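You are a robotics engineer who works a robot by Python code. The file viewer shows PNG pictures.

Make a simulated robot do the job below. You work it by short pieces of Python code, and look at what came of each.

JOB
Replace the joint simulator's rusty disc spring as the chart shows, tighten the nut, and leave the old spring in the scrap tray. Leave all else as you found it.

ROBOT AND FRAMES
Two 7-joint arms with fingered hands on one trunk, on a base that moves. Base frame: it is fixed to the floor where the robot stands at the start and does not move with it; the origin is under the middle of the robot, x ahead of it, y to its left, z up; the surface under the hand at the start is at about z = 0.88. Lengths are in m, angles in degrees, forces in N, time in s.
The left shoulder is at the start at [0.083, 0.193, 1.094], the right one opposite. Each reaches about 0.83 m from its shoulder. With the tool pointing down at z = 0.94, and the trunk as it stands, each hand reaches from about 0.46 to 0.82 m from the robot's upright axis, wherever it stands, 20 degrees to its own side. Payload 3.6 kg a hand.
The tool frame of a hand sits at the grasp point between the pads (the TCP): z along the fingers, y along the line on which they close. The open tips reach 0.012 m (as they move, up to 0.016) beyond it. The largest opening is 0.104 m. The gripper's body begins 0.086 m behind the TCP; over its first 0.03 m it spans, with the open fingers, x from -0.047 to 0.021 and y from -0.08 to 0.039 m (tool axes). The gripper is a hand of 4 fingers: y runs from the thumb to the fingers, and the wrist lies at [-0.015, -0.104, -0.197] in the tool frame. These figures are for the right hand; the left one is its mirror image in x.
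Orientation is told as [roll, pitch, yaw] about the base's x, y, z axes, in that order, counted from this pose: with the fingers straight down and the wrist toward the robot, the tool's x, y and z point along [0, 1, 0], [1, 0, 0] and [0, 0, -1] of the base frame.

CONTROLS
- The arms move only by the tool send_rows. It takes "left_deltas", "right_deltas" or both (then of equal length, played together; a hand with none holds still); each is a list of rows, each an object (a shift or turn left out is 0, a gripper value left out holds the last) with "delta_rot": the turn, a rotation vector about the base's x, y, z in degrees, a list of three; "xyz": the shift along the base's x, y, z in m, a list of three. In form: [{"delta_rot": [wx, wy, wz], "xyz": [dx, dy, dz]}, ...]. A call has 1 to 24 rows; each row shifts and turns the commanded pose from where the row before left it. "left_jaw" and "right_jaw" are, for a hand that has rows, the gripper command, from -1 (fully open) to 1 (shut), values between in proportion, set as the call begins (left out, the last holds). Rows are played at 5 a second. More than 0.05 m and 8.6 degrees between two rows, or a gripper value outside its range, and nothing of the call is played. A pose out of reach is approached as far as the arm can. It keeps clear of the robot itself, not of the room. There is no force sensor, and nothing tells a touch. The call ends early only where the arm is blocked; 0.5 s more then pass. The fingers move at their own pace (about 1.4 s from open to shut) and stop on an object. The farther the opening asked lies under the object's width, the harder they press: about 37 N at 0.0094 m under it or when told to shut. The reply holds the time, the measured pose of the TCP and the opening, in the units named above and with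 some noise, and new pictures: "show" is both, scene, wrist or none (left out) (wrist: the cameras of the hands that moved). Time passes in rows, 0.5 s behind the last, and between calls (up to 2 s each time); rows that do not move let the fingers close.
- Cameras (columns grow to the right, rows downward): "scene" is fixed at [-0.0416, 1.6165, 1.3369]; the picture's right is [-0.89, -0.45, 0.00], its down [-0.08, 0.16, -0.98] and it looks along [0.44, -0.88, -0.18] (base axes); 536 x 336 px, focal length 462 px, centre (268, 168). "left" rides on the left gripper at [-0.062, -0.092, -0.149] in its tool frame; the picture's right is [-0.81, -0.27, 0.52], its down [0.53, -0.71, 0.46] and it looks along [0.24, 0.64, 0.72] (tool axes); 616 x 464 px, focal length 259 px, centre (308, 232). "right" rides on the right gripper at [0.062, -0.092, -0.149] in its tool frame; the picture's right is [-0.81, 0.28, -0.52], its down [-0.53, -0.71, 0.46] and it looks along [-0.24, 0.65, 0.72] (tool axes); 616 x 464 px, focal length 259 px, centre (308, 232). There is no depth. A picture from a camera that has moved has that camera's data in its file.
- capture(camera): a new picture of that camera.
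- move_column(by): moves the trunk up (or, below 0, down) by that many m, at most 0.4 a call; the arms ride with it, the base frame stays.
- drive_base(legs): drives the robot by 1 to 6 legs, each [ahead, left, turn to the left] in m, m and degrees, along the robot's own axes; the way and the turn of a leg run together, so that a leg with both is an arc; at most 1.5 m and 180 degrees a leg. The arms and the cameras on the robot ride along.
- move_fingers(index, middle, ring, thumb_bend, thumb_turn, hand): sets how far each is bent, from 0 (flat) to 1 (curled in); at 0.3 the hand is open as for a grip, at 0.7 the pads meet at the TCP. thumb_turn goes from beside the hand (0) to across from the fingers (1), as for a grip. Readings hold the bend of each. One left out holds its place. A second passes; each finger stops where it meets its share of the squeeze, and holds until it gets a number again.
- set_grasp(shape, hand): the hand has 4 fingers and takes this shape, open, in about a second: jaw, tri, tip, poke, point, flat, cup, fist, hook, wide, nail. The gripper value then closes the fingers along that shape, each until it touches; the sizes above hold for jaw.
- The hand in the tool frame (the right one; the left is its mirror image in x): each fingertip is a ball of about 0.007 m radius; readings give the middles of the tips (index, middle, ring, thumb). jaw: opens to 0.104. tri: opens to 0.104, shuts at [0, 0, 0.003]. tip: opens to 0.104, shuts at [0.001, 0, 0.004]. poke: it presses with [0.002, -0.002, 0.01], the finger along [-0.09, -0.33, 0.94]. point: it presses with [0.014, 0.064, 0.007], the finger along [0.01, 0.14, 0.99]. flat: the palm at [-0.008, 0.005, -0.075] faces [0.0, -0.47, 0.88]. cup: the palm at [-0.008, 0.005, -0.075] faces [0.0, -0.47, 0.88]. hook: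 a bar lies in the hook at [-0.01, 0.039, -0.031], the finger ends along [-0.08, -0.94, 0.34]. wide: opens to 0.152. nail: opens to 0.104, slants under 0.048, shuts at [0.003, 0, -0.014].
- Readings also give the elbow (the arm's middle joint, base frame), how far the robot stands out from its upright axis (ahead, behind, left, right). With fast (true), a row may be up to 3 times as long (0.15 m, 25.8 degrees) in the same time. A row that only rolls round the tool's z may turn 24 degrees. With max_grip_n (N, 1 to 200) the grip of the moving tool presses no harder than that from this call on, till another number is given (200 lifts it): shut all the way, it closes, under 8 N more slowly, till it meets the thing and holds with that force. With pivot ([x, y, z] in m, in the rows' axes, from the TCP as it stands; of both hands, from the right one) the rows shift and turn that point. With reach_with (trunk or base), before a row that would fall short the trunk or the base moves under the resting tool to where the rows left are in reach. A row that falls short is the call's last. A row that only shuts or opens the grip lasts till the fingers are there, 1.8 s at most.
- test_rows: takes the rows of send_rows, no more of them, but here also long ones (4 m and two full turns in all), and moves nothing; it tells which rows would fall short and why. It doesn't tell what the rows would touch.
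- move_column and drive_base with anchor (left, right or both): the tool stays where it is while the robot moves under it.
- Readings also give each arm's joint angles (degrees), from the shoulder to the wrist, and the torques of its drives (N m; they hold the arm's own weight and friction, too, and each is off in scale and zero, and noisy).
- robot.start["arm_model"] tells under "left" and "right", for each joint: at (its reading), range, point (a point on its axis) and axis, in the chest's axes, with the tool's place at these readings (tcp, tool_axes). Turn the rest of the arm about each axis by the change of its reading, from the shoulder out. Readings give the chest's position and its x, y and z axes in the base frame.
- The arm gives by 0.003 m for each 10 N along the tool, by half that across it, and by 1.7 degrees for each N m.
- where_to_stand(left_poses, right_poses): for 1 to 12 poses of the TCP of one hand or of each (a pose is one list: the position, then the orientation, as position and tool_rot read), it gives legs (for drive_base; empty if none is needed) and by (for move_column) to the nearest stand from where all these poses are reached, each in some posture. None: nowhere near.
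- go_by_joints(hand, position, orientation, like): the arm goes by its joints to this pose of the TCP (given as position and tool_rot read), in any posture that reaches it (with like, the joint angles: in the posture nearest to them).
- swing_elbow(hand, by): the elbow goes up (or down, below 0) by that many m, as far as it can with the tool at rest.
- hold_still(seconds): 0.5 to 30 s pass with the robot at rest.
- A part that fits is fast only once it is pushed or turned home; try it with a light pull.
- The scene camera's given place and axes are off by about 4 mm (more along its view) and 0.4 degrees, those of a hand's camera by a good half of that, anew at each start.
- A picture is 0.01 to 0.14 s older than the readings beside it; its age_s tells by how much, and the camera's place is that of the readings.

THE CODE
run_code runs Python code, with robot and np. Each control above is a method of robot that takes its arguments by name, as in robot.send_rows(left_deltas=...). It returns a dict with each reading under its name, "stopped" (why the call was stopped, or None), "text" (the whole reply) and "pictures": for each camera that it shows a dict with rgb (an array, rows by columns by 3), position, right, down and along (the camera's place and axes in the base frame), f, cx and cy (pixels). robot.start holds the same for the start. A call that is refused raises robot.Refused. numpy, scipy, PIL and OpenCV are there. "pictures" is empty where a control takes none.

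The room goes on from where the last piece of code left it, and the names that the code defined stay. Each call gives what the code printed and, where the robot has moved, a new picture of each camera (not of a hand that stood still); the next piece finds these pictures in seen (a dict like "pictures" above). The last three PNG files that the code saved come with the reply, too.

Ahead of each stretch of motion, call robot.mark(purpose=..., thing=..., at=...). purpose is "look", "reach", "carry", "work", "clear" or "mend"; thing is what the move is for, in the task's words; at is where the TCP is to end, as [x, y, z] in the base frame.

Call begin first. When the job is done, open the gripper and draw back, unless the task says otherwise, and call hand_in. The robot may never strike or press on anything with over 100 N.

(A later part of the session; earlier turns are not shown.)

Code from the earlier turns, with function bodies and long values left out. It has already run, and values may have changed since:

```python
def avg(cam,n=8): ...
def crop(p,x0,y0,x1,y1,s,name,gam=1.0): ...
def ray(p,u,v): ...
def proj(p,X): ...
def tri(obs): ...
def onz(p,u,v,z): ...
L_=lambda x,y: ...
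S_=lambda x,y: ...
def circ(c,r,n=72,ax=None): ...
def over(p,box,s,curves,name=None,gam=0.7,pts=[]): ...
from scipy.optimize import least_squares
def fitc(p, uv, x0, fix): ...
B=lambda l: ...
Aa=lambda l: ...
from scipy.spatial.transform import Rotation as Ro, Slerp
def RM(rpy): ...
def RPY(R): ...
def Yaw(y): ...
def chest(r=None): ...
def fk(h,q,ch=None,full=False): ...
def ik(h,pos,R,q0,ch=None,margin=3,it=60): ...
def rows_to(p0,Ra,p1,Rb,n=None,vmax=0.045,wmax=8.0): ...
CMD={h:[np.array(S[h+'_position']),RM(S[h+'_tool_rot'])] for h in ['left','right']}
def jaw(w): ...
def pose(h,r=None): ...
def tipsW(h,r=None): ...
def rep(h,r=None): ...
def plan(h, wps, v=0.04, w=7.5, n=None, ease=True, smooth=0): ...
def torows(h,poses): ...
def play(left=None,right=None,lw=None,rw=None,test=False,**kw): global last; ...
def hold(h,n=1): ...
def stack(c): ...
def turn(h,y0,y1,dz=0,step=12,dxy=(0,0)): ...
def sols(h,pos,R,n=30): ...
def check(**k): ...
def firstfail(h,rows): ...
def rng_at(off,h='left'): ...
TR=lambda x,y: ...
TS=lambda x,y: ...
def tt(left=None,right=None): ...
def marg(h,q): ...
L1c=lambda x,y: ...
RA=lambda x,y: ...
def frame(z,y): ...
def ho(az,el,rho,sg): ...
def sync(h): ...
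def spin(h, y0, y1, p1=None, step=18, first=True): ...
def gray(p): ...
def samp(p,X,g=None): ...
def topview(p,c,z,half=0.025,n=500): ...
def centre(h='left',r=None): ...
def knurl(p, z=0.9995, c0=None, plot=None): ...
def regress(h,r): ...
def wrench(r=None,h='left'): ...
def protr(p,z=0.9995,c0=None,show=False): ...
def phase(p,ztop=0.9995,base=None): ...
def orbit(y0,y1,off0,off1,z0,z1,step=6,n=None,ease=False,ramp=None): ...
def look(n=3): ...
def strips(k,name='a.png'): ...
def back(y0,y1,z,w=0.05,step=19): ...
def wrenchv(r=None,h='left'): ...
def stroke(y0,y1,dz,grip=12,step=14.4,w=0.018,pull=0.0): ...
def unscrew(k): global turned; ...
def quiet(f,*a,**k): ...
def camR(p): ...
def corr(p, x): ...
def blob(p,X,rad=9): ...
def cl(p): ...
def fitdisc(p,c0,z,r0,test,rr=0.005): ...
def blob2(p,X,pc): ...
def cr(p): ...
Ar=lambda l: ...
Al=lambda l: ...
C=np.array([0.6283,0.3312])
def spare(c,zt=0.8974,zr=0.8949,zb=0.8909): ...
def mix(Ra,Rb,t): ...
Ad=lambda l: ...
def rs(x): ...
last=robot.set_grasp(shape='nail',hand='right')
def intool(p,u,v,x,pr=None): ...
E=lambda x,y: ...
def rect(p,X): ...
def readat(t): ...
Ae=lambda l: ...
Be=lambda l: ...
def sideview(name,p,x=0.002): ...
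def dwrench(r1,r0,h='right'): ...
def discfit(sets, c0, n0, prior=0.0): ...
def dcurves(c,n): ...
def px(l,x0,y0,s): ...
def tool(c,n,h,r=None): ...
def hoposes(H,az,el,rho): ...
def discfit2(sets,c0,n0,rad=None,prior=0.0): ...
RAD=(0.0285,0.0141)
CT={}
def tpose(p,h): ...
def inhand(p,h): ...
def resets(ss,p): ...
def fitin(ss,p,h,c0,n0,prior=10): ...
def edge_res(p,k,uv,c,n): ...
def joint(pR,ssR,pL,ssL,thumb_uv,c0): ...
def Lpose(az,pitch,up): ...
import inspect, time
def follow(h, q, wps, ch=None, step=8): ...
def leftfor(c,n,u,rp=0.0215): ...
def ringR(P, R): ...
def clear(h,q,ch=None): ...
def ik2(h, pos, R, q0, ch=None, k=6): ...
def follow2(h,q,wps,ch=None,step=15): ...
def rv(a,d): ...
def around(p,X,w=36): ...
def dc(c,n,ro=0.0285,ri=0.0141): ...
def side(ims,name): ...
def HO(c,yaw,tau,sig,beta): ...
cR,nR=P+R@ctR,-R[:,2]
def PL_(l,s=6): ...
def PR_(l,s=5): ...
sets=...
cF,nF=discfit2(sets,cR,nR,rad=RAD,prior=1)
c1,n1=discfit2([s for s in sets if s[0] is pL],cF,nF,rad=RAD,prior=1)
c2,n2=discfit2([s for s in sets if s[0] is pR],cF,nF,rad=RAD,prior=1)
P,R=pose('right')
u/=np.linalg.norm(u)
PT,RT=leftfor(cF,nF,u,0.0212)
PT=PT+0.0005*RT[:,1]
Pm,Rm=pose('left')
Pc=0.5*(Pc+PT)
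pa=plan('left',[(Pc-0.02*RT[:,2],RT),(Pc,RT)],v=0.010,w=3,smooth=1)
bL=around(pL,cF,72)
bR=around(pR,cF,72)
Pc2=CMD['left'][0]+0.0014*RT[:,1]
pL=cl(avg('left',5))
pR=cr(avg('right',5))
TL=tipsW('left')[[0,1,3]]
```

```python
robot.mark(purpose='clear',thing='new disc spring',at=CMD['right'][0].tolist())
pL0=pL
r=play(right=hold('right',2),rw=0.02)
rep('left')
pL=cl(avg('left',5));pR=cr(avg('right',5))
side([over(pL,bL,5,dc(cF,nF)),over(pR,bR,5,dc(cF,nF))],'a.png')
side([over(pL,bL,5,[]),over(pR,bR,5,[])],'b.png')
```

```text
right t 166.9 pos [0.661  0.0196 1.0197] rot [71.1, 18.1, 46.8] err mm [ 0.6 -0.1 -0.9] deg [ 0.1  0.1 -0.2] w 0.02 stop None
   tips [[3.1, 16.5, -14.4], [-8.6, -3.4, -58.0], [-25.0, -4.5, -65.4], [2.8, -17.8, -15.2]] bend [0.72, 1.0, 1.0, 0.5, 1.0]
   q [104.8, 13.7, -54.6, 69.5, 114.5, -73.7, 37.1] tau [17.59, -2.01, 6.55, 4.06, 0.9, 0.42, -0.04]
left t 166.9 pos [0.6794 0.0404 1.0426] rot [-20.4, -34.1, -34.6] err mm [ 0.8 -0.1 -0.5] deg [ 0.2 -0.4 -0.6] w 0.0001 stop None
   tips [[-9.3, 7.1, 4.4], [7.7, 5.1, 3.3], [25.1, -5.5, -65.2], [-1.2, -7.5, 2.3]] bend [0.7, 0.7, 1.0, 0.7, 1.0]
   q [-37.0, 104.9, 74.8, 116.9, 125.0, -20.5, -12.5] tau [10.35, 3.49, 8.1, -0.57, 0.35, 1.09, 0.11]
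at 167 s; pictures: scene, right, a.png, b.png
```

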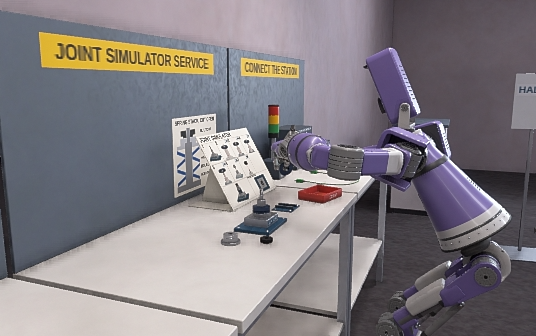

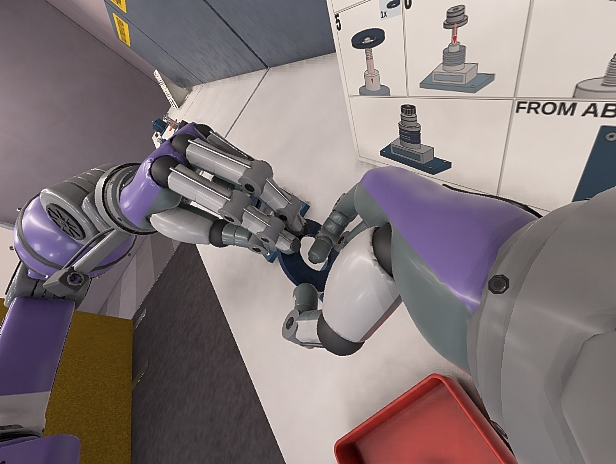

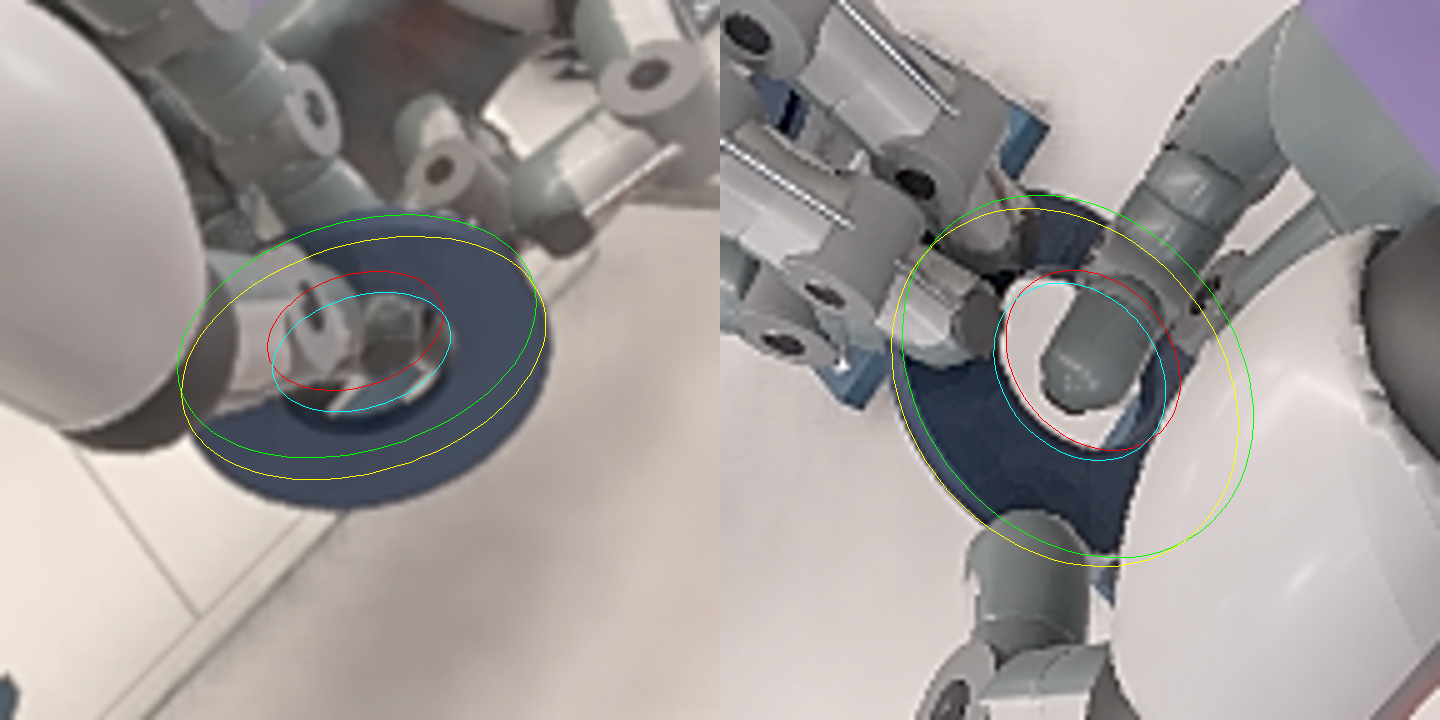

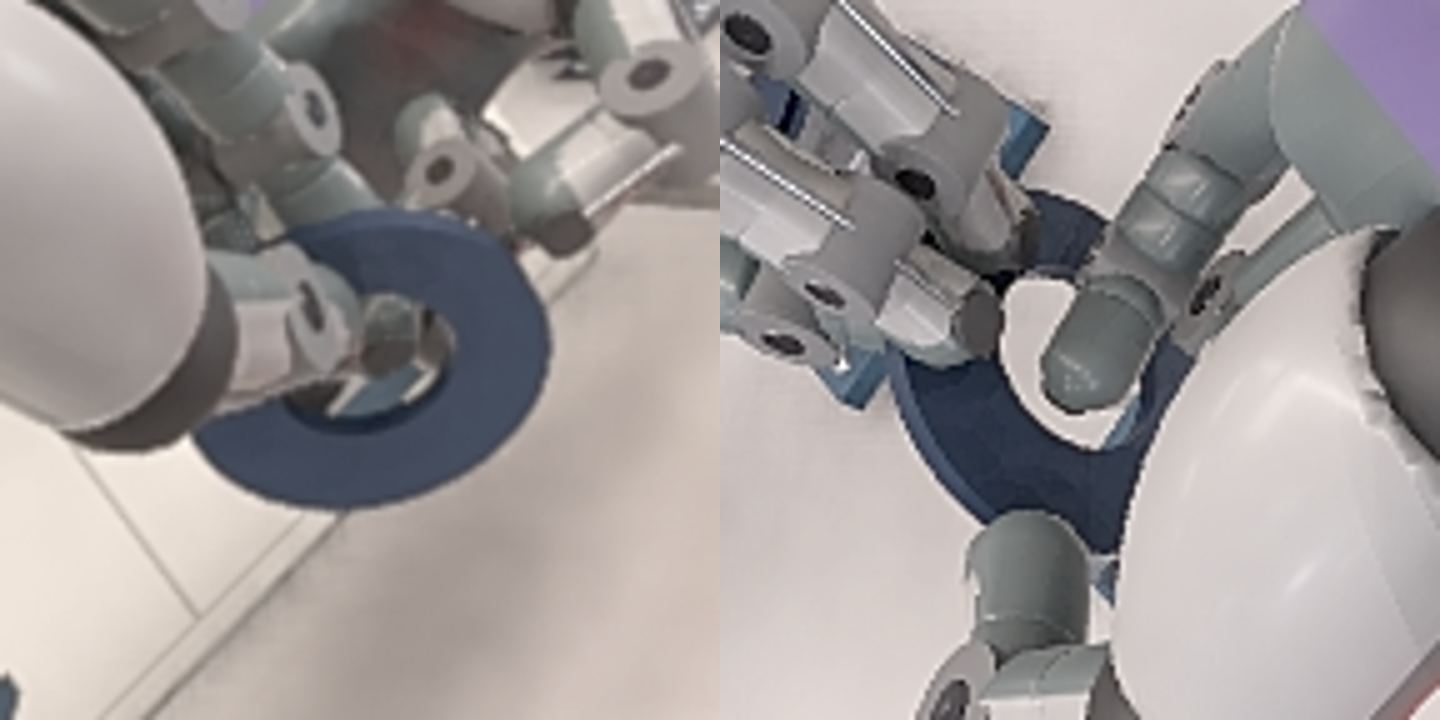

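```python
sets=[(pL,'rimt',PL_([(300,225),(340,213),(400,208),(450,215)],5)),
      (pL,'rimb',PL_([(330,236),(390,226),(450,232),(551,345),(535,410),(480,468),(410,500),(340,510),(270,500),(215,470),(190,435)],5)),
      (pL,'holeb',PL_([(380,293),(420,297),(456,345),(430,400),(380,430),(330,433),(290,412)],5)),
      (pR,'rimt',PR_([(1040,190),(1075,198),(1100,213)])),(pR,'rimb',PR_([(888,365),(900,420),(935,480),(975,518),(1105,553)])),
      (pR,'hole',PR_([(1000,335),(1010,290),(1050,278),(1095,449),(1020,405),(1055,438)]))]
cG,nG=discfit2(sets,cF,nF,rad=RAD,prior=1)
tool(cG,nG,'right');ctL,ntL=tool(cG,nG,'left')
c1,n1=discfit2([s for s in sets if s[0] is pL],cG,nG,rad=RAD,prior=1);tool(c1,n1,'left')
setsL=[s for s in sets if s[0] is pL]
for t in np.array(last['left_fingertips'])[[0,1,3]]:
    d=t-ctL;h_=d@ntL;print('L tip r',round(np.linalg.norm(d-h_*ntL)*1000,1),'h',round(h_*1000,1))
for t in tipsW('right')[[0,3]]:
    d=t-cG;h_=d@nG;print('R tip r',round(np.linalg.norm(d-h_*nG)*1000,1),'h',round(h_*1000,1))
side([over(pL,bL,5,dc(cG,nG)),over(pR,bR,5,dc(cG,nG))],'a.png')
```

```text
fit rms 0.69 radii 0.0286 0.014
   in right tool mm [ 4.8 18.7 -5.8] normal [-0.084 -0.028 -0.996]
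   in left tool mm [-0.8 -9.8 22.4] normal [0.029 0.934 0.355]
   fit rms 0.25 radii 0.0286 0.014
   in left tool mm [-1.4 -9.9 23.3] normal [0.061 0.939 0.338]
L tip r 24.5 h 9.1
L tip r 24.6 h 7.3
L tip r 19.6 h -5.0
R tip r 2.2 h 8.8
R tip r 36.3 h 10.6
at 167 s; pictures: a.png
```

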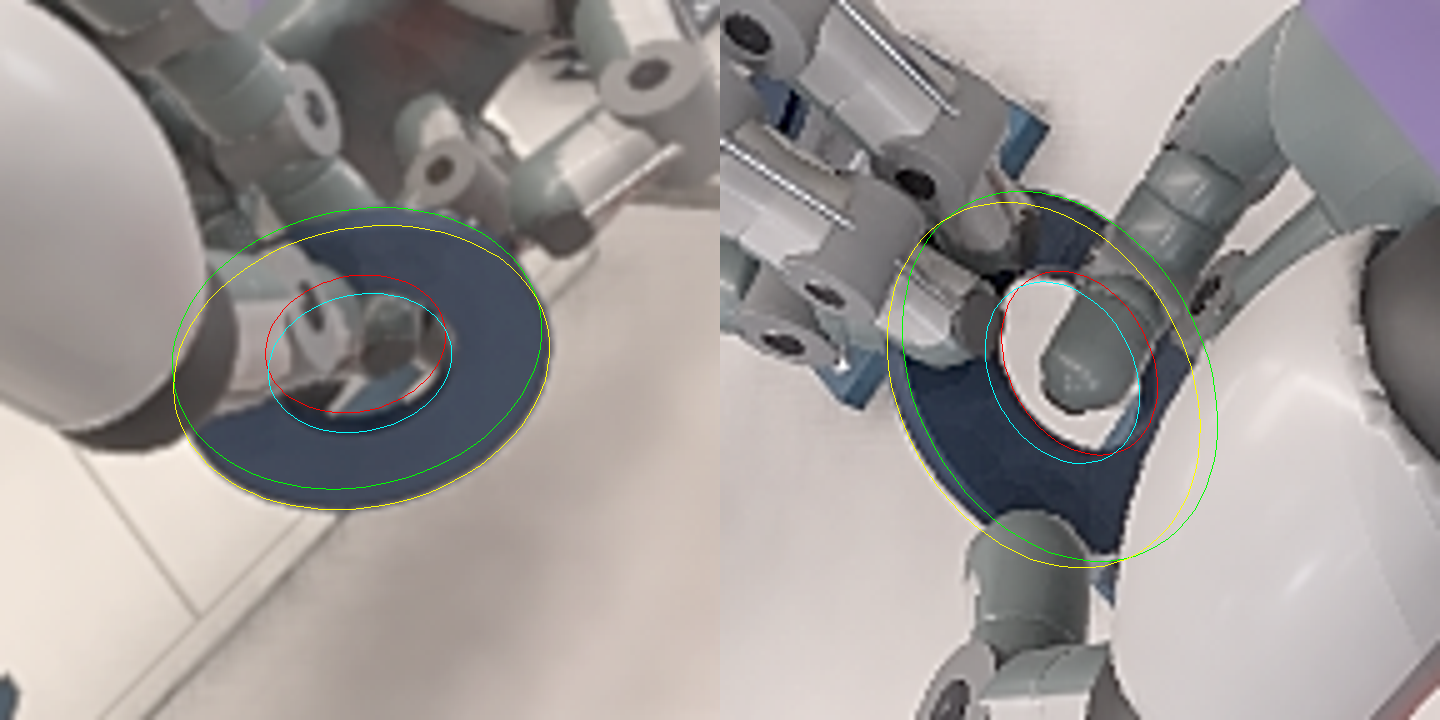

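```python
ctL=np.array([-0.0011,-0.0098,0.0228]);ntL=np.array([0.045,0.937,0.346]);ntL/=np.linalg.norm(ntL)
def level(az,nt):
    R=Lpose(az,20,-1);a=R@nt;b=np.array([0,0,-1.]);v=np.cross(a,b);ang=np.arctan2(np.linalg.norm(v),a@b)
    return Ro.from_rotvec(v/np.linalg.norm(v)*ang).as_matrix()@R
RF=level(-48,ntL);PF=np.r_[C,1.027]-RF@ctL
P0,R0=CMD['left'];print('turn',np.degrees(Ro.from_matrix(RF@R0.T).magnitude()),RPY(RF),PF)
PR0,RR0=CMD['right']
Rb=PR0+RR0@np.array([-0.012,0,-0.05])
wl=[((0.668,0.10,1.075),mix(R0,RF,0.22)),((0.64,0.23,1.09),mix(R0,RF,0.6)),(PF+[0.002,-0.012,0.05],mix(R0,RF,0.93)),(PF+[0,0,0.025],RF),(PF,RF)]
paL=plan('left',wl,v=0.03,w=8.2,n=24,smooth=2)
print(max(np.degrees(Ro.from_matrix(b[1]@a[1].T).magnitude()) for a,b in zip([(P0,R0)]+paL,paL)))
FP=np.array([[0,0.012,0.003,0.009],[0,0.035,-0.025,0.012],[0.01,0.04,-0.06,0.018],[0,-0.02,-0.01,0.012],[0.025,0.02,-0.05,0.02]])
ql=np.array(last['left_joint angles'])
for a,Ra in paL:
    ql,e=ik2('left',a,Ra,ql,k=2)
    X=np.vstack([a+FP[:,:3]@Ra.T,a+Ra@ctL]);rr=np.r_[FP[:,3],0.0285]
    d=np.hypot(np.maximum(np.hypot(X[:,0]-C[0],X[:,1]-C[1])-0.006,0),np.maximum(X[:,2]-1.005,0))-rr
    print(np.round(a,3),np.round(ql),e,np.round(clear('left',ql),3),np.round(d,3))
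```

```text
turn 162.962769506949 [ 111.6762   49.3713 -139.5972] [0.6109 0.3489 1.0257]
7.513101895587749
[0.677 0.048 1.047] [-33. 104.  72. 117. 123. -20.  -6.] 0.0 [0.148 0.109 0.174] [0.284 0.284 0.264 0.256 0.241 0.263]
[0.676 0.058 1.052] [-29. 102.  68. 118. 119. -21.   3.] 0.0 [0.154 0.111 0.173] [0.275 0.273 0.252 0.248 0.23  0.255]
[0.673 0.069 1.059] [-25. 100.  65. 119. 114. -22.  15.] 0.0 [0.162 0.114 0.173] [0.264 0.26  0.238 0.239 0.216 0.246]
[0.671 0.082 1.065] [-21.  99.  63. 120. 110. -24.  27.] 0.0 [0.17  0.119 0.174] [0.252 0.246 0.223 0.23  0.202 0.236]
[0.669 0.095 1.071] [-18.  97.  62. 120. 106. -27.  37.] 0.0 [0.175 0.117 0.175] [0.239 0.232 0.207 0.221 0.187 0.225]
[0.666 0.109 1.075] [-17.  94.  62. 120. 103. -31.  46.] 0.0 [0.169 0.11  0.177] [0.225 0.216 0.19  0.21  0.171 0.214]
[0.663 0.124 1.078] [-15.  92.  63. 120. 101. -35.  54.] 0.0 [0.163 0.103 0.178] [0.21  0.198 0.172 0.198 0.154 0.201]
[0.659 0.14  1.08 ] [-14.  90.  63. 120. 100. -39.  61.] 0.0 [0.156 0.097 0.181] [0.195 0.18  0.153 0.186 0.137 0.188]
[0.656 0.156 1.081] [-13.  88.  64. 120. 100. -43.  68.] 0.0 [0.15  0.092 0.184] [0.179 0.162 0.135 0.175 0.121 0.175]
[0.653 0.171 1.083] [-12.  87.  65. 119. 100. -48.  74.] 0.0 [0.146 0.089 0.188] [0.164 0.144 0.117 0.163 0.106 0.162]
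[0.649 0.187 1.085] [-12.  86.  67. 118. 100. -52.  80.] 0.0 [0.142 0.076 0.192] [0.149 0.128 0.101 0.153 0.093 0.149]
[0.646 0.203 1.087] [-11.  85.  68. 117. 101. -57.  85.] 0.0 [0.139 0.064 0.197] [0.135 0.112 0.087 0.142 0.081 0.137]
[0.642 0.219 1.088] [-10.  84.  69. 115. 101. -61.  91.] 0.0 [0.137 0.056 0.203] [0.122 0.097 0.075 0.133 0.071 0.125]
[0.639 0.234 1.088] [-10.  84.  70. 113. 102. -66.  96.] 0.0 [0.136 0.051 0.209] [0.108 0.082 0.064 0.123 0.064 0.113]
[0.635 0.249 1.087] [-10.  84.  71. 111. 103. -70. 101.] 0.0 [0.135 0.046 0.215] [0.095 0.069 0.057 0.114 0.058 0.1  ]
[0.631 0.264 1.085] [-10.  83.  72. 109. 104. -74. 106.] 0.0 [0.135 0.041 0.222] [0.083 0.058 0.051 0.105 0.055 0.088]
[0.628 0.279 1.083] [-10.  83.  72. 107. 105. -78. 110.] 0.0 [0.135 0.036 0.229] [0.071 0.05  0.05  0.097 0.054 0.077]
[0.624 0.294 1.081] [-10.  84.  73. 104. 106. -82. 115.] 0.0 [0.136 0.035 0.236] [0.062 0.045 0.052 0.091 0.056 0.066]
[0.62  0.309 1.079] [-10.  84.  73. 101. 107. -85. 120.] 0.0 [0.138 0.037 0.243] [0.055 0.043 0.059 0.086 0.061 0.056]
[0.616 0.323 1.076] [-10.  85.  73.  98. 108. -89. 124.] 0.0 [0.14  0.042 0.249] [0.05  0.044 0.066 0.081 0.066 0.047]
[0.614 0.335 1.069] [-11.  85.  73.  95. 109. -91. 129.] 0.0 [0.142 0.045 0.254] [0.043 0.046 0.072 0.074 0.069 0.037]
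[0.612 0.343 1.056] [-11.  85.  72.  93. 110. -92. 133.] 0.0 [0.133 0.045 0.255] [0.033 0.044 0.073 0.063 0.067 0.024]
[0.611 0.347 1.04 ] [-13.  84.  71.  93. 110. -91. 134.] 0.0 [0.118 0.042 0.248] [0.021 0.042 0.072 0.049 0.063 0.008]
[0.611 0.349 1.026] [-13.  83.  70.  94. 110. -90. 133.] 0.0 [0.103 0.041 0.242] [ 0.013  0.042  0.072  0.036  0.059 -0.006]
at 167 s; pictures: none, as the robot has not moved
```

```python
robot.mark(purpose='clear',thing='new disc spring',at=Rb.tolist())
pa=plan('right',[(PR0+RR0@np.array([-0.001,0,-0.018]),RR0),(Rb,RR0)],v=0.014,smooth=1);check(right=pa)
r=play(right=pa);rep('left')
pL=cl(avg('left',3));pR=cr(avg('right',3))
P,R=pose('left');cG=P+R@ctL;nG=R@ntL
side([over(pL,bL,5,dc(cG,nG)),over(pR,around(pR,cG,60),6,dc(cG,nG))],'a.png')
```

```text
right t 168.5 pos [ 0.6984 -0.0125  1.0259] rot [70.9, 18.0, 47.3] err mm [-0.4  1.6  0.6] deg [-47.5 -10.4 -26.5] w 0.0208 stop None
   tips [[3.1, 16.5, -14.4], [-8.3, -3.3, -47.5], [-24.9, -7.0, -55.3], [2.8, -17.8, -15.2]] bend [0.72, 0.93, 0.95, 0.5, 1.0]
   q [108.5, 11.5, -52.3, 54.8, 116.4, -81.7, 28.4] tau [19.48, -1.23, 6.07, 3.96, 0.82, 0.3, -0.05]
left t 168.5 pos [0.679  0.042  1.0418] rot [-20.4, -34.1, -34.6] err mm [ 0.4  1.5 -1.3] deg [-29.5 -26.9 -39.3] w 0.0001 stop None
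   tips [[-9.3, 7.1, 4.4], [7.7, 5.1, 3.3], [25.1, -5.5, -65.2], [-1.2, -7.5, 2.3]] bend [0.7, 0.7, 1.0, 0.7, 1.0]
   q [-37.1, 104.9, 74.9, 116.9, 125.1, -20.4, -12.6] tau [10.57, 3.16, 7.51, -0.89, 0.24, 0.99, 0.11]
at 169 s; pictures: scene, right, a.png
```

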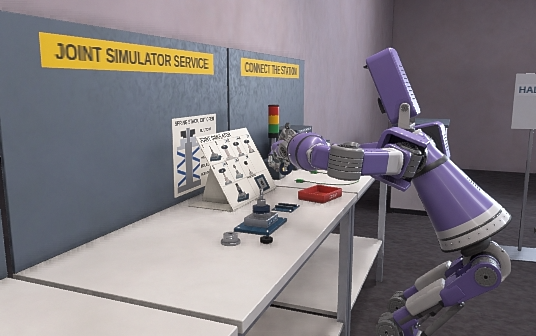

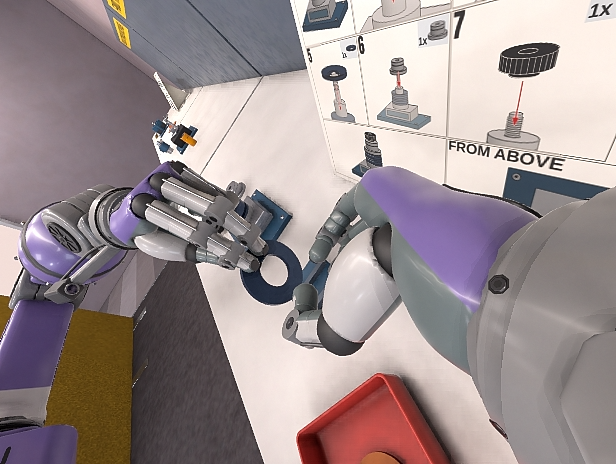

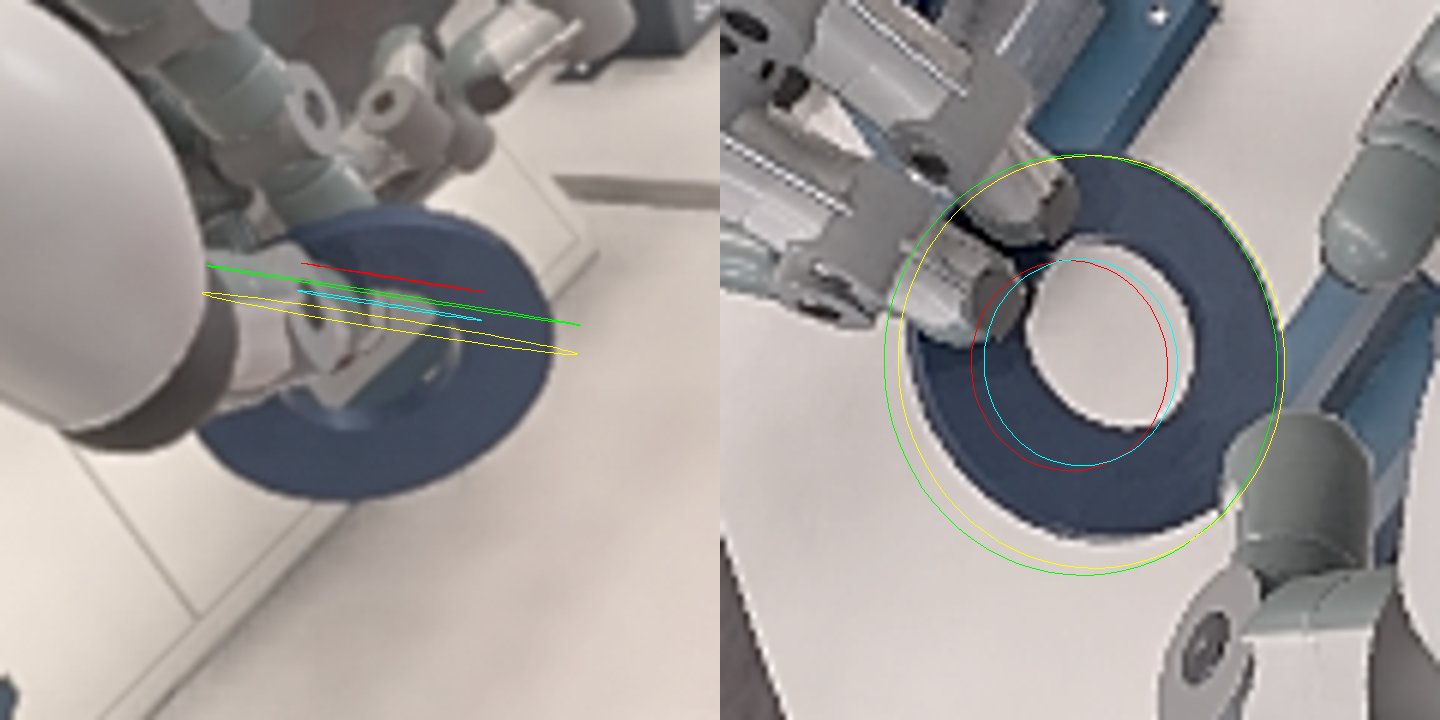

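```python
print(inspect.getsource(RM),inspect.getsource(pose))
R0=np.array([[0,1,0],[1,0,0],[0,0,-1.]])
print(Yaw(-45));rep('left');rep('right')
P,R=pose('left');cG=P+R@ctL;nG=R@ntL
side([over(pL,bL,5,dc(cG,nG)),over(pR,around(pR,cG,60),6,dc(cG,nG))],'a.png')
```

```text
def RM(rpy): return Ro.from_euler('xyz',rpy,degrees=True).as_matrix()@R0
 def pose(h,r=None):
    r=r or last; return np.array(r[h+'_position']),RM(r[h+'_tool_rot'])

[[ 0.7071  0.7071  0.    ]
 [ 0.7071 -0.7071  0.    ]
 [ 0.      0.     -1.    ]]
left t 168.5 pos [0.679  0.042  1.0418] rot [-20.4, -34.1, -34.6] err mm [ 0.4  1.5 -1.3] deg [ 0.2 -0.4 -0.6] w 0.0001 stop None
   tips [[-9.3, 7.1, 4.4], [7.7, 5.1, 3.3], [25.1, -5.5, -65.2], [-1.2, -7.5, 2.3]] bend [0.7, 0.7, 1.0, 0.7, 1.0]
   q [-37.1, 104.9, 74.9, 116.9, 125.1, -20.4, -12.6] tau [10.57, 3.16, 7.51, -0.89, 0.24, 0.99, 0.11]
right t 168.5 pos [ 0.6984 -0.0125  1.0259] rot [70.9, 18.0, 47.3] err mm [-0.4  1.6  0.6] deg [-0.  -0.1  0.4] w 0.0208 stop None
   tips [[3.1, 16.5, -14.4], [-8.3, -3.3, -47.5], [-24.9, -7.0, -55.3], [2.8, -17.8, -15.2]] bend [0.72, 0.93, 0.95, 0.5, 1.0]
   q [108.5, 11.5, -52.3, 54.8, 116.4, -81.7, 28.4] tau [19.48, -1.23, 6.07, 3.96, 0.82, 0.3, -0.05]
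at 169 s; pictures: a.png
```

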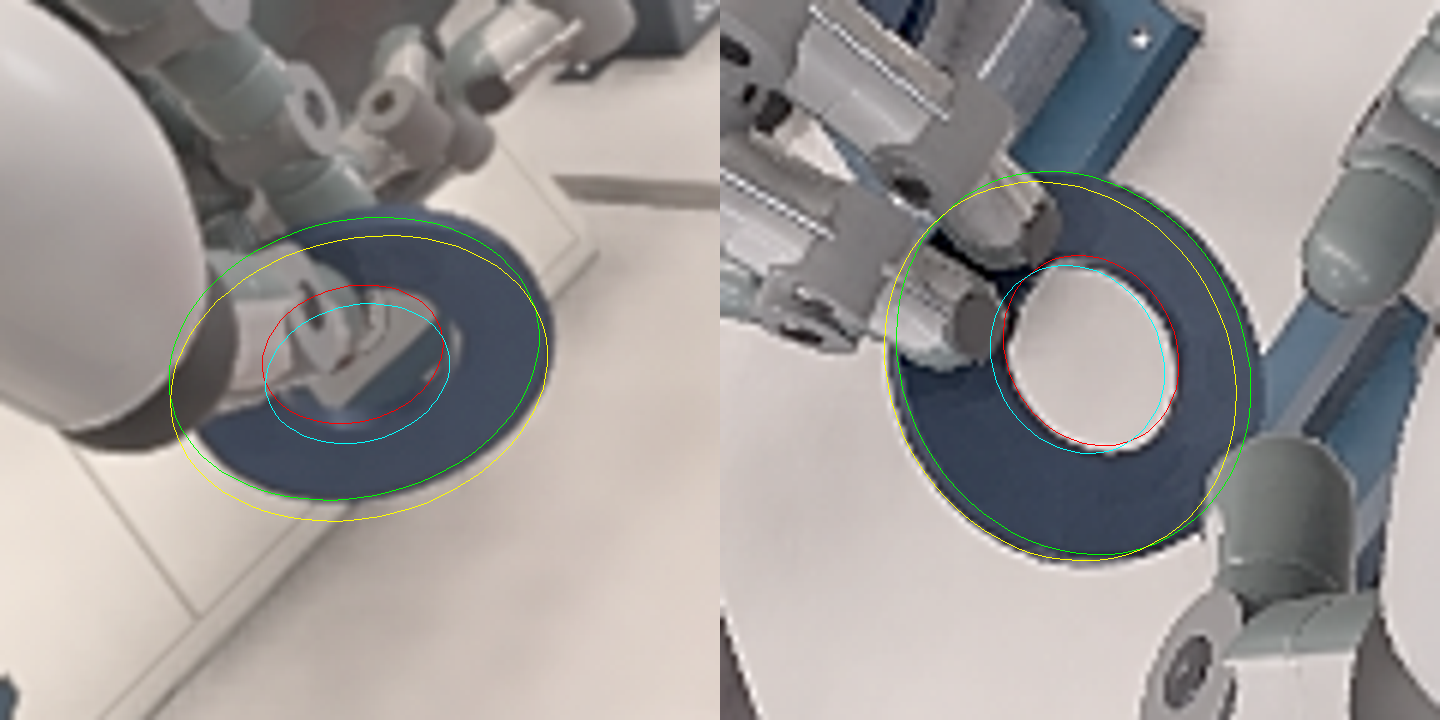

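```python
PRw=np.array([0.675,0.05,0.96]);RRw=Yaw(45)
paR=hold('right',4)+plan('right',[((0.70,0.005,1.01),mix(CMD['right'][1],RRw,0.5)),(PRw,RRw)],n=18,smooth=2)
print([round(np.linalg.norm(a[0]-b[0]),3) for a,b in zip(paL,paR)])
check(left=paL,right=paR)
robot.mark(purpose='carry',thing='new disc spring',at=PF.tolist())
r=play(left=paL,right=paR)
pL=cl(avg('left',6));pR=cr(avg('right',6))
P,R=pose('left');cG=P+R@ctL;nG=R@ntL
def post(): return [circ(np.r_[C,1.005],0.006),circ(np.r_[C,0.968],0.0125),circ(np.r_[C,0.946],0.0285)]
mid=np.r_[C,0.99]
bL=around(pL,mid,72);bR=around(pR,mid,72)
side([over(pL,bL,5,dc(cG,nG)+post()),over(pR,bR,5,dc(cG,nG)+post())],'a.png')
side([over(pL,bL,5,[]),over(pR,bR,5,[])],'b.png');print(bL,bR)
```

```text
[np.float64(0.069), np.float64(0.08), np.float64(0.093), np.float64(0.107), np.float64(0.121), np.float64(0.135), np.float64(0.149), np.float64(0.163), np.float64(0.178), np.float64(0.192), np.float64(0.206), np.float64(0.22), np.float64(0.234), np.float64(0.246), np.float64(0.257), np.float64(0.267), np.float64(0.277), np.float64(0.287), np.float64(0.298), np.float64(0.307), np.float64(0.313), np.float64(0.315)]
left t 173.9 pos [0.6112 0.3492 1.0244] rot [-9.0, 69.8, 123.2] err mm [ 0.3  0.3 -1.3] deg [ 0.1 -0.6 -0.4] w 0.0002 stop None
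   tips [[-8.1, 7.0, 4.6], [8.0, 5.5, 2.5], [25.2, -4.2, -64.7], [-1.2, -7.5, 2.3]] bend [0.7, 0.71, 1.0, 0.7, 1.0]
   q [-14.3, 82.5, 69.7, 94.2, 109.6, -88.6, 132.1] tau [6.01, 11.05, 7.22, 0.88, 0.26, 0.45, 0.03]
right t 173.9 pos [0.6751 0.0503 0.9613] rot [0.0, -0.1, 44.9] err mm [0.1 0.3 1.3] deg [ 0.1 -0.1 -0.1] w 0.0209 stop None
   tips [[3.1, 16.5, -14.4], [-8.3, -3.3, -47.5], [-24.9, -7.0, -55.3], [2.8, -17.8, -15.2]] bend [0.72, 0.93, 0.95, 0.5, 1.0]
   q [123.7, 7.8, -79.9, 89.7, 68.3, -70.6, 38.9] tau [16.09, 0.22, 8.5, 0.71, -0.23, 0.48, 0.02]
(249, 197, 393, 341) (82, 0, 226, 40)
at 174 s; pictures: scene, right, left, a.png, b.png
```

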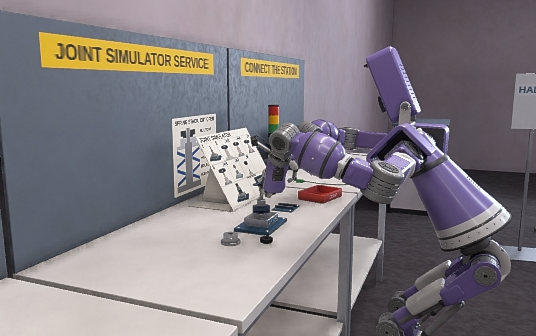

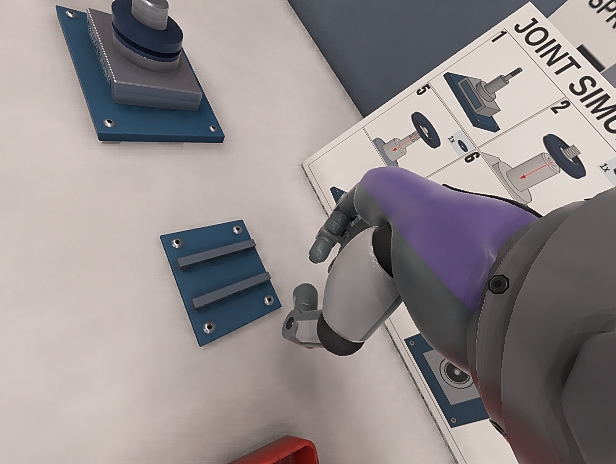

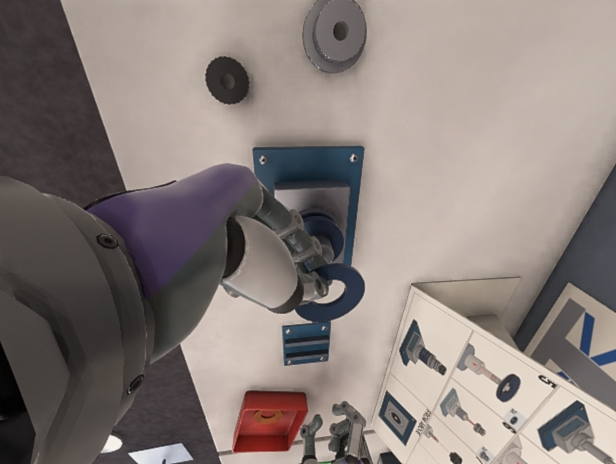

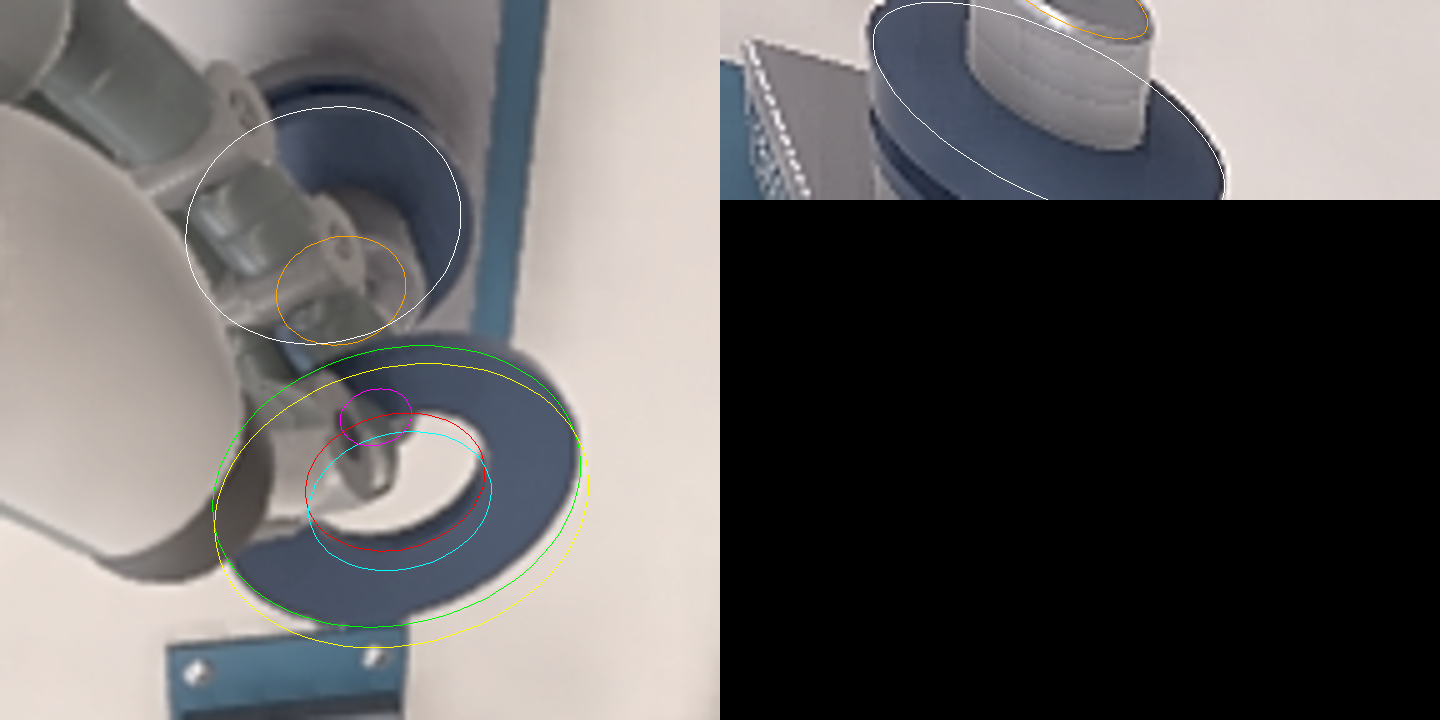

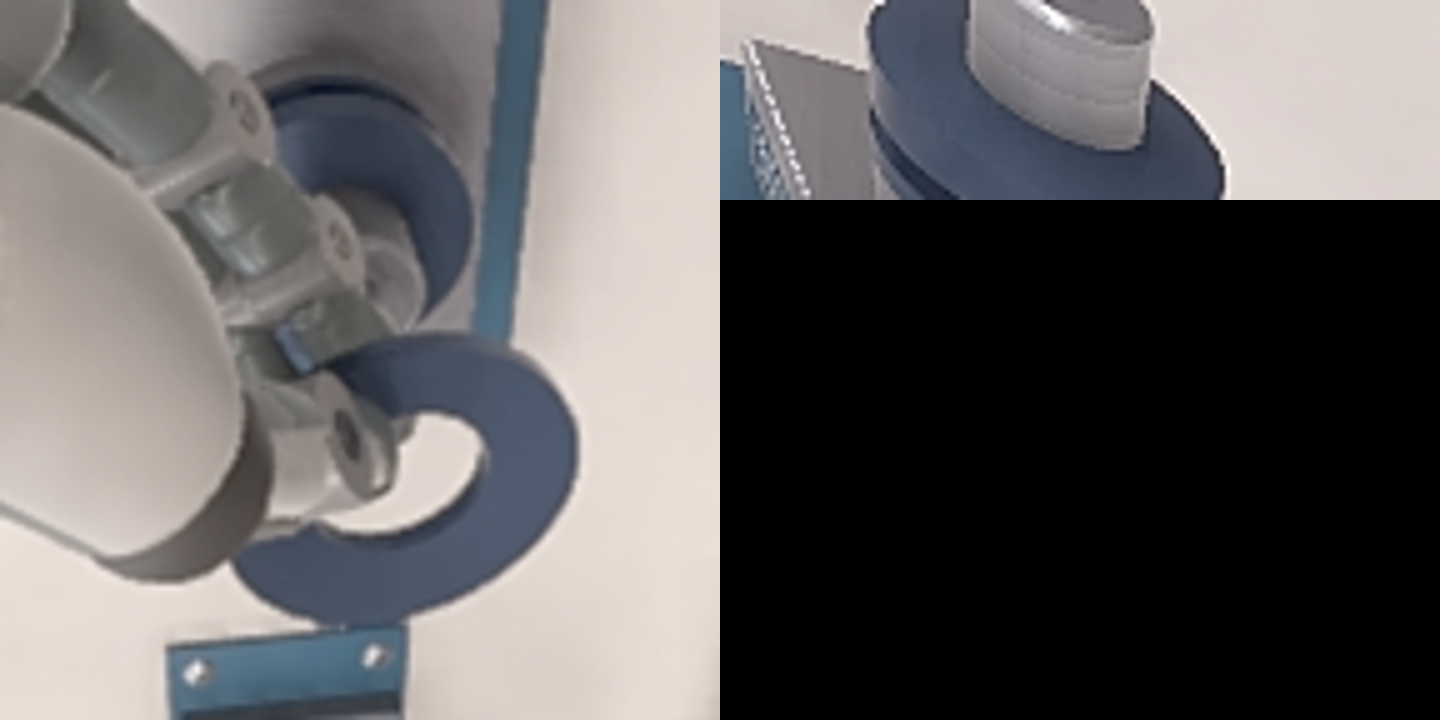

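```python
sets=[(pL,'rimt',PL_([(370,343),(440,331),(500,338),(545,365)],5)),
      (pL,'rimb',PL_([(580,450),(560,520),(510,575),(440,612),(360,627),(290,613),(240,575)],5)),
      (pL,'holeb',PL_([(430,411),(465,420),(400,416)],5)),(pL,'hole',PL_([(478,470),(440,517),(390,534),(340,528)],5))]
cG2,nG2=discfit2(sets,cG,nG,rad=RAD,prior=1);print(cG2,nG2)
ct2,nt2=fitin(sets,pL,'left',ctL,ntL,prior=1)
def fitC(p,items,c0):
    # items: (z,r,uv list); fits the axis xy
    def res(x):
        o=[]
        for z,rr,uv in items:
            cv=proj(p,circ(np.r_[np.array(c0)+x*1e-3,z],rr,360));a,b=cv[:-1],cv[1:];d=b-a
            for q in uv:
                t=np.clip(((q-a)*d).sum(1)/(d*d).sum(1),0,1);e=np.array(q)-(a+d*t[:,None]);i=np.argmin((e*e).sum(1))
                o.append(np.linalg.norm(e[i])*np.sign(d[i,0]*e[i,1]-d[i,1]*e[i,0]))
        return np.array(o)
    s=least_squares(res,np.zeros(2));print('   axis off mm',np.round(s.x,1),'rms',round(s.fun.std(),2));return np.array(c0)+s.x*1e-3
Cl=fitC(pL,[(0.946,0.0285,PL_([(471,225),(460,275),(435,308)],5)),(0.9418,0.0285,PL_([(340,92),(400,103),(290,100)],5))],C)
cur=[circ(np.r_[Cl,1.005],0.006),circ(np.r_[Cl,0.968],0.0125),circ(np.r_[Cl,0.946],0.0285),circ(np.r_[Cl,0.9418],0.0285),circ(np.r_[Cl,0.966],0.0137),circ(np.r_[Cl,0.9485],0.0141)]
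b2=(bL[0]+36,bL[1]+6,bL[0]+126,bL[1]+132)
side([over(pL,b2,8,dc(cG2,nG2)+cur,gam=0.6),over(pL,b2,8,[],gam=0.6)],'a.png')
```

```text
fit rms 0.34 radii 0.0286 0.014
[0.6304 0.3305 1.0209] [-0.1241 -0.0007 -0.9923]
   fit rms 0.34 radii 0.0286 0.014
    left tool mm [-0.6 -6.1 26.6] [0.145 0.954 0.264]
   axis off mm [3.3 1. ] rms 0.74
at 174 s; pictures: a.png
```

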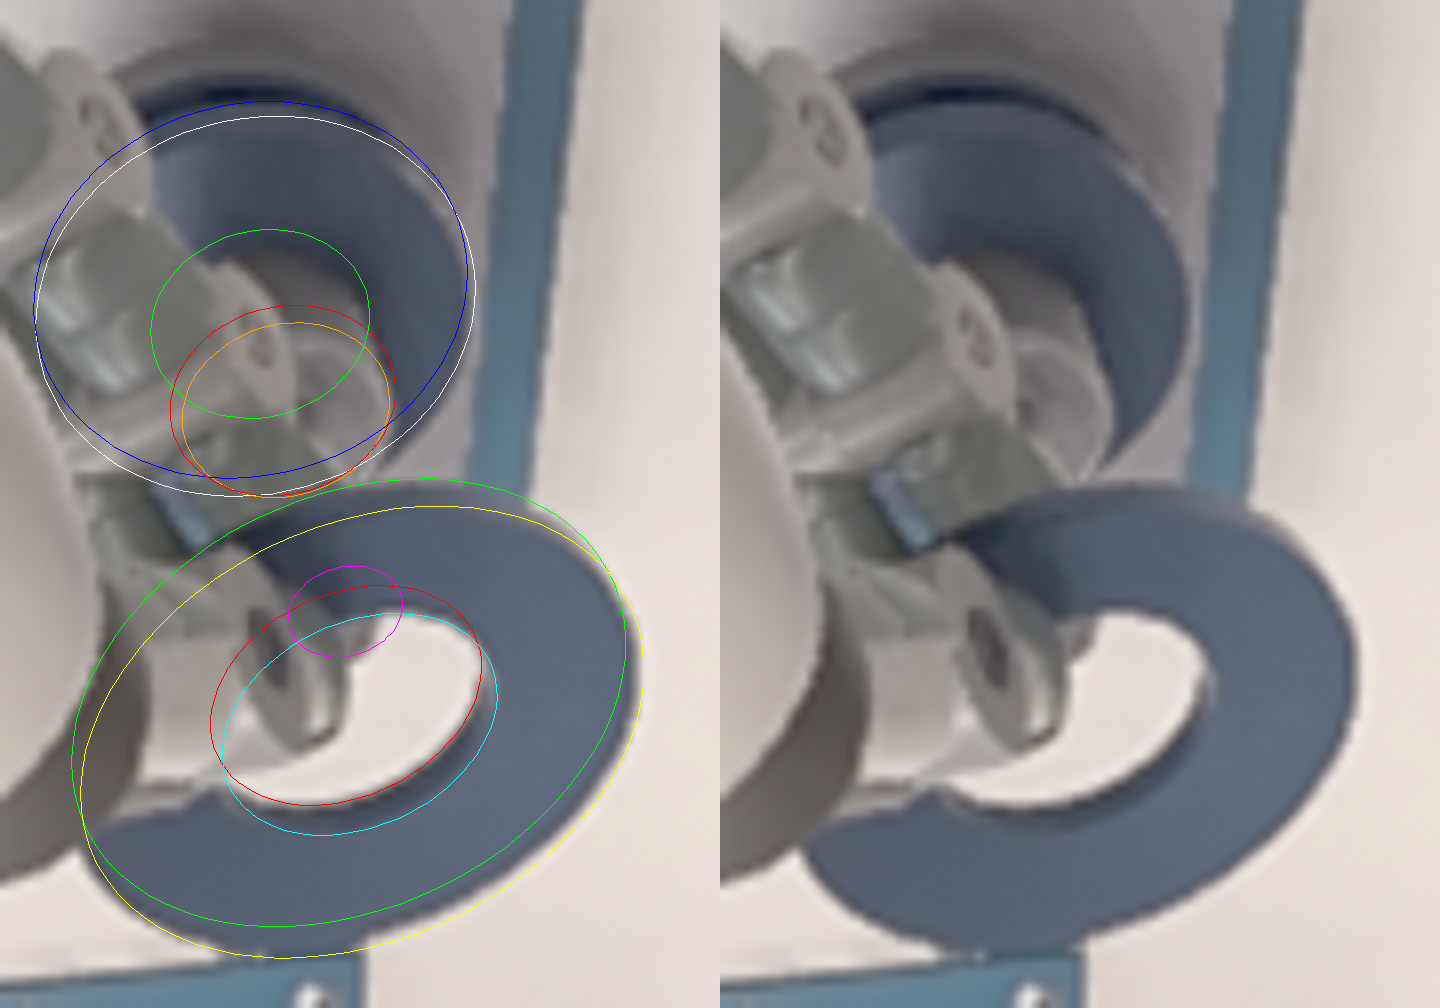

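```python
def camat(h,P,R):
    return dict(position=P+R@CT[h][0],right=R@CT[h][1][:,0],down=R@CT[h][1][:,1],along=R@CT[h][1][:,2],f=pR['f'],cx=pR['cx'],cy=pR['cy'])
for P_,yaw,tilt in [((0.675,0.05,0.96),45,15),((0.68,0.10,0.95),45,22),((0.69,0.14,0.95),40,28),((0.69,0.16,0.95),35,30),((0.70,0.18,0.95),30,30)]:
    R_=rv([1,0,0],tilt)@Yaw(yaw);cm=camat('right',np.array(P_),R_)
    qs,e=follow2('right',np.array(last['right_joint angles']),[(P_,R_)])
    print(P_,yaw,tilt,np.round(cm['position'],3),np.round(proj(cm,np.array([np.r_[C,z] for z in (0.95,1.0,1.05)]))).tolist(),'depth',round((np.r_[C,0.97]-cm['position'])@cm['along'],3),np.round(qs[-1]),e,np.round(clear('right',qs[-1]),3))
d=cG2-pL['position'];d/=np.linalg.norm(d);print(d,cG2-0.005*d,Cl)
```

```text
(0.675, 0.05, 0.96) 45 15 [ 0.566 -0.01   1.098] [[145.0, 90.0], [145.0, 39.0], [146.0, -25.0]] depth 0.277 [117.  16. -77.  98.  64. -59.  43.] 0 [0.083 0.238 0.127]
(0.68, 0.1, 0.95) 45 22 [0.571 0.024 1.08 ] [[150.0, 130.0], [149.0, 79.0], [149.0, 14.0]] depth 0.262 [113.  11. -77.  93.  58. -52.  46.] 0 [0.068 0.199 0.115]
(0.69, 0.14, 0.95) 40 28 [0.58  0.059 1.076] [[131.0, 171.0], [124.0, 116.0], [115.0, 46.0]] depth 0.235 [111.   5. -76.  87.  52. -48.  55.] 0 [0.065 0.176 0.102]
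(0.69, 0.16, 0.95) 35 30 [0.579 0.083 1.078] [[123.0, 193.0], [110.0, 136.0], [94.0, 60.0]] depth 0.218 [110.   1. -77.  85.  47. -49.  63.] 0 [0.065 0.162 0.099]
(0.7, 0.18, 0.95) 30 30 [0.589 0.112 1.083] [[103.0, 216.0], [82.0, 154.0], [52.0, 67.0]] depth 0.192 [112.  -3. -78.  79.  46. -51.  67.] 0 [0.067 0.141 0.087]
[ 0.2383 -0.6579 -0.7144] [0.6292 0.3338 1.0245] [0.6316 0.3322]
at 174 s; pictures: none, as the robot has not moved
```

```python
ctL=np.array([-0.0014,-0.0072,0.0245]);ntL=nt2/np.linalg.norm(nt2)
def relevel(R,nt):
    a=R@nt;b=np.array([0,0,-1.]);v=np.cross(a,b);ang=np.arctan2(np.linalg.norm(v),a@b)
    return Ro.from_rotvec(v/np.linalg.norm(v)*ang).as_matrix()@R
RF2=relevel(CMD['left'][1],ntL);Ct=C+[0.0015,0]
P1=np.r_[Ct,1.017]-RF2@ctL;P2=np.r_[Ct,0.986]-RF2@ctL
paL=plan('left',[(P1,RF2),(P2,RF2)],v=0.008,w=3)
PRw=np.array([0.68,0.10,0.95]);RRw=rv([1,0,0],25)@Yaw(45)
paR=plan('right',[(PRw,RRw)],n=len(paL))
check(left=paL,right=paR);print(len(paL))
robot.mark(purpose='carry',thing='new disc spring',at=P2.tolist())
r=play(left=paL,right=paR)
pL=cl(avg('left',8));pR=cr(avg('right',8))
P,R=pose('left');cG=P+R@ctL;nG=R@ntL
def post(c=None):
    c=C if c is None else c
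    return [circ(np.r_[c,1.005],0.006),circ(np.r_[c,0.968],0.0125),circ(np.r_[c,0.946],0.0285),circ(np.r_[c,0.9418],0.0285),circ(np.r_[c,0.9485],0.0141)]
mid=np.r_[C,0.972]
bL=around(pL,mid,60);bR=around(pR,mid,60)
side([over(pL,bL,6,dc(cG,nG)+post()),over(pR,bR,6,dc(cG,nG)+post())],'a.png')
side([over(pL,bL,6,[],gam=0.6),over(pR,bR,6,[],gam=0.6)],'b.png');print(bL,bR)
```

```text
8
left t 176.2 pos [0.6113 0.3492 0.9852] rot [-30.7, 72.2, 103.0] err mm [-0.3  0.1 -0.2] deg [ 0.4 -0.5  0. ] w 0.0006 stop None
   tips [[-8.7, 6.6, 4.2], [8.0, 5.5, 2.5], [25.2, -4.2, -64.7], [-1.2, -7.5, 2.3]] bend [0.7, 0.7, 1.0, 0.69, 1.0]
   q [-14.8, 75.0, 64.9, 100.5, 106.4, -77.2, 127.3] tau [5.03, 11.21, 7.26, 0.66, 0.37, 0.61, 0.02]
right t 176.2 pos [0.6803 0.0997 0.9493] rot [18.3, -17.1, 42.1] err mm [ 0.3 -0.3 -0.7] deg [-0.2  0.2 -0.1] w 0.0209 stop None
   tips [[3.1, 16.5, -14.4], [-8.3, -3.3, -47.5], [-24.9, -7.0, -55.3], [2.8, -17.8, -15.2]] bend [0.72, 0.93, 0.95, 0.5, 1.0]
   q [110.1, 11.5, -74.9, 93.5, 56.7, -49.7, 45.9] tau [16.05, -0.92, 8.61, 2.37, -0.17, 0.71, 0.04]
(264, 224, 384, 344) (90, 60, 210, 180)
at 176 s; pictures: scene, right, left, a.png, b.png
```

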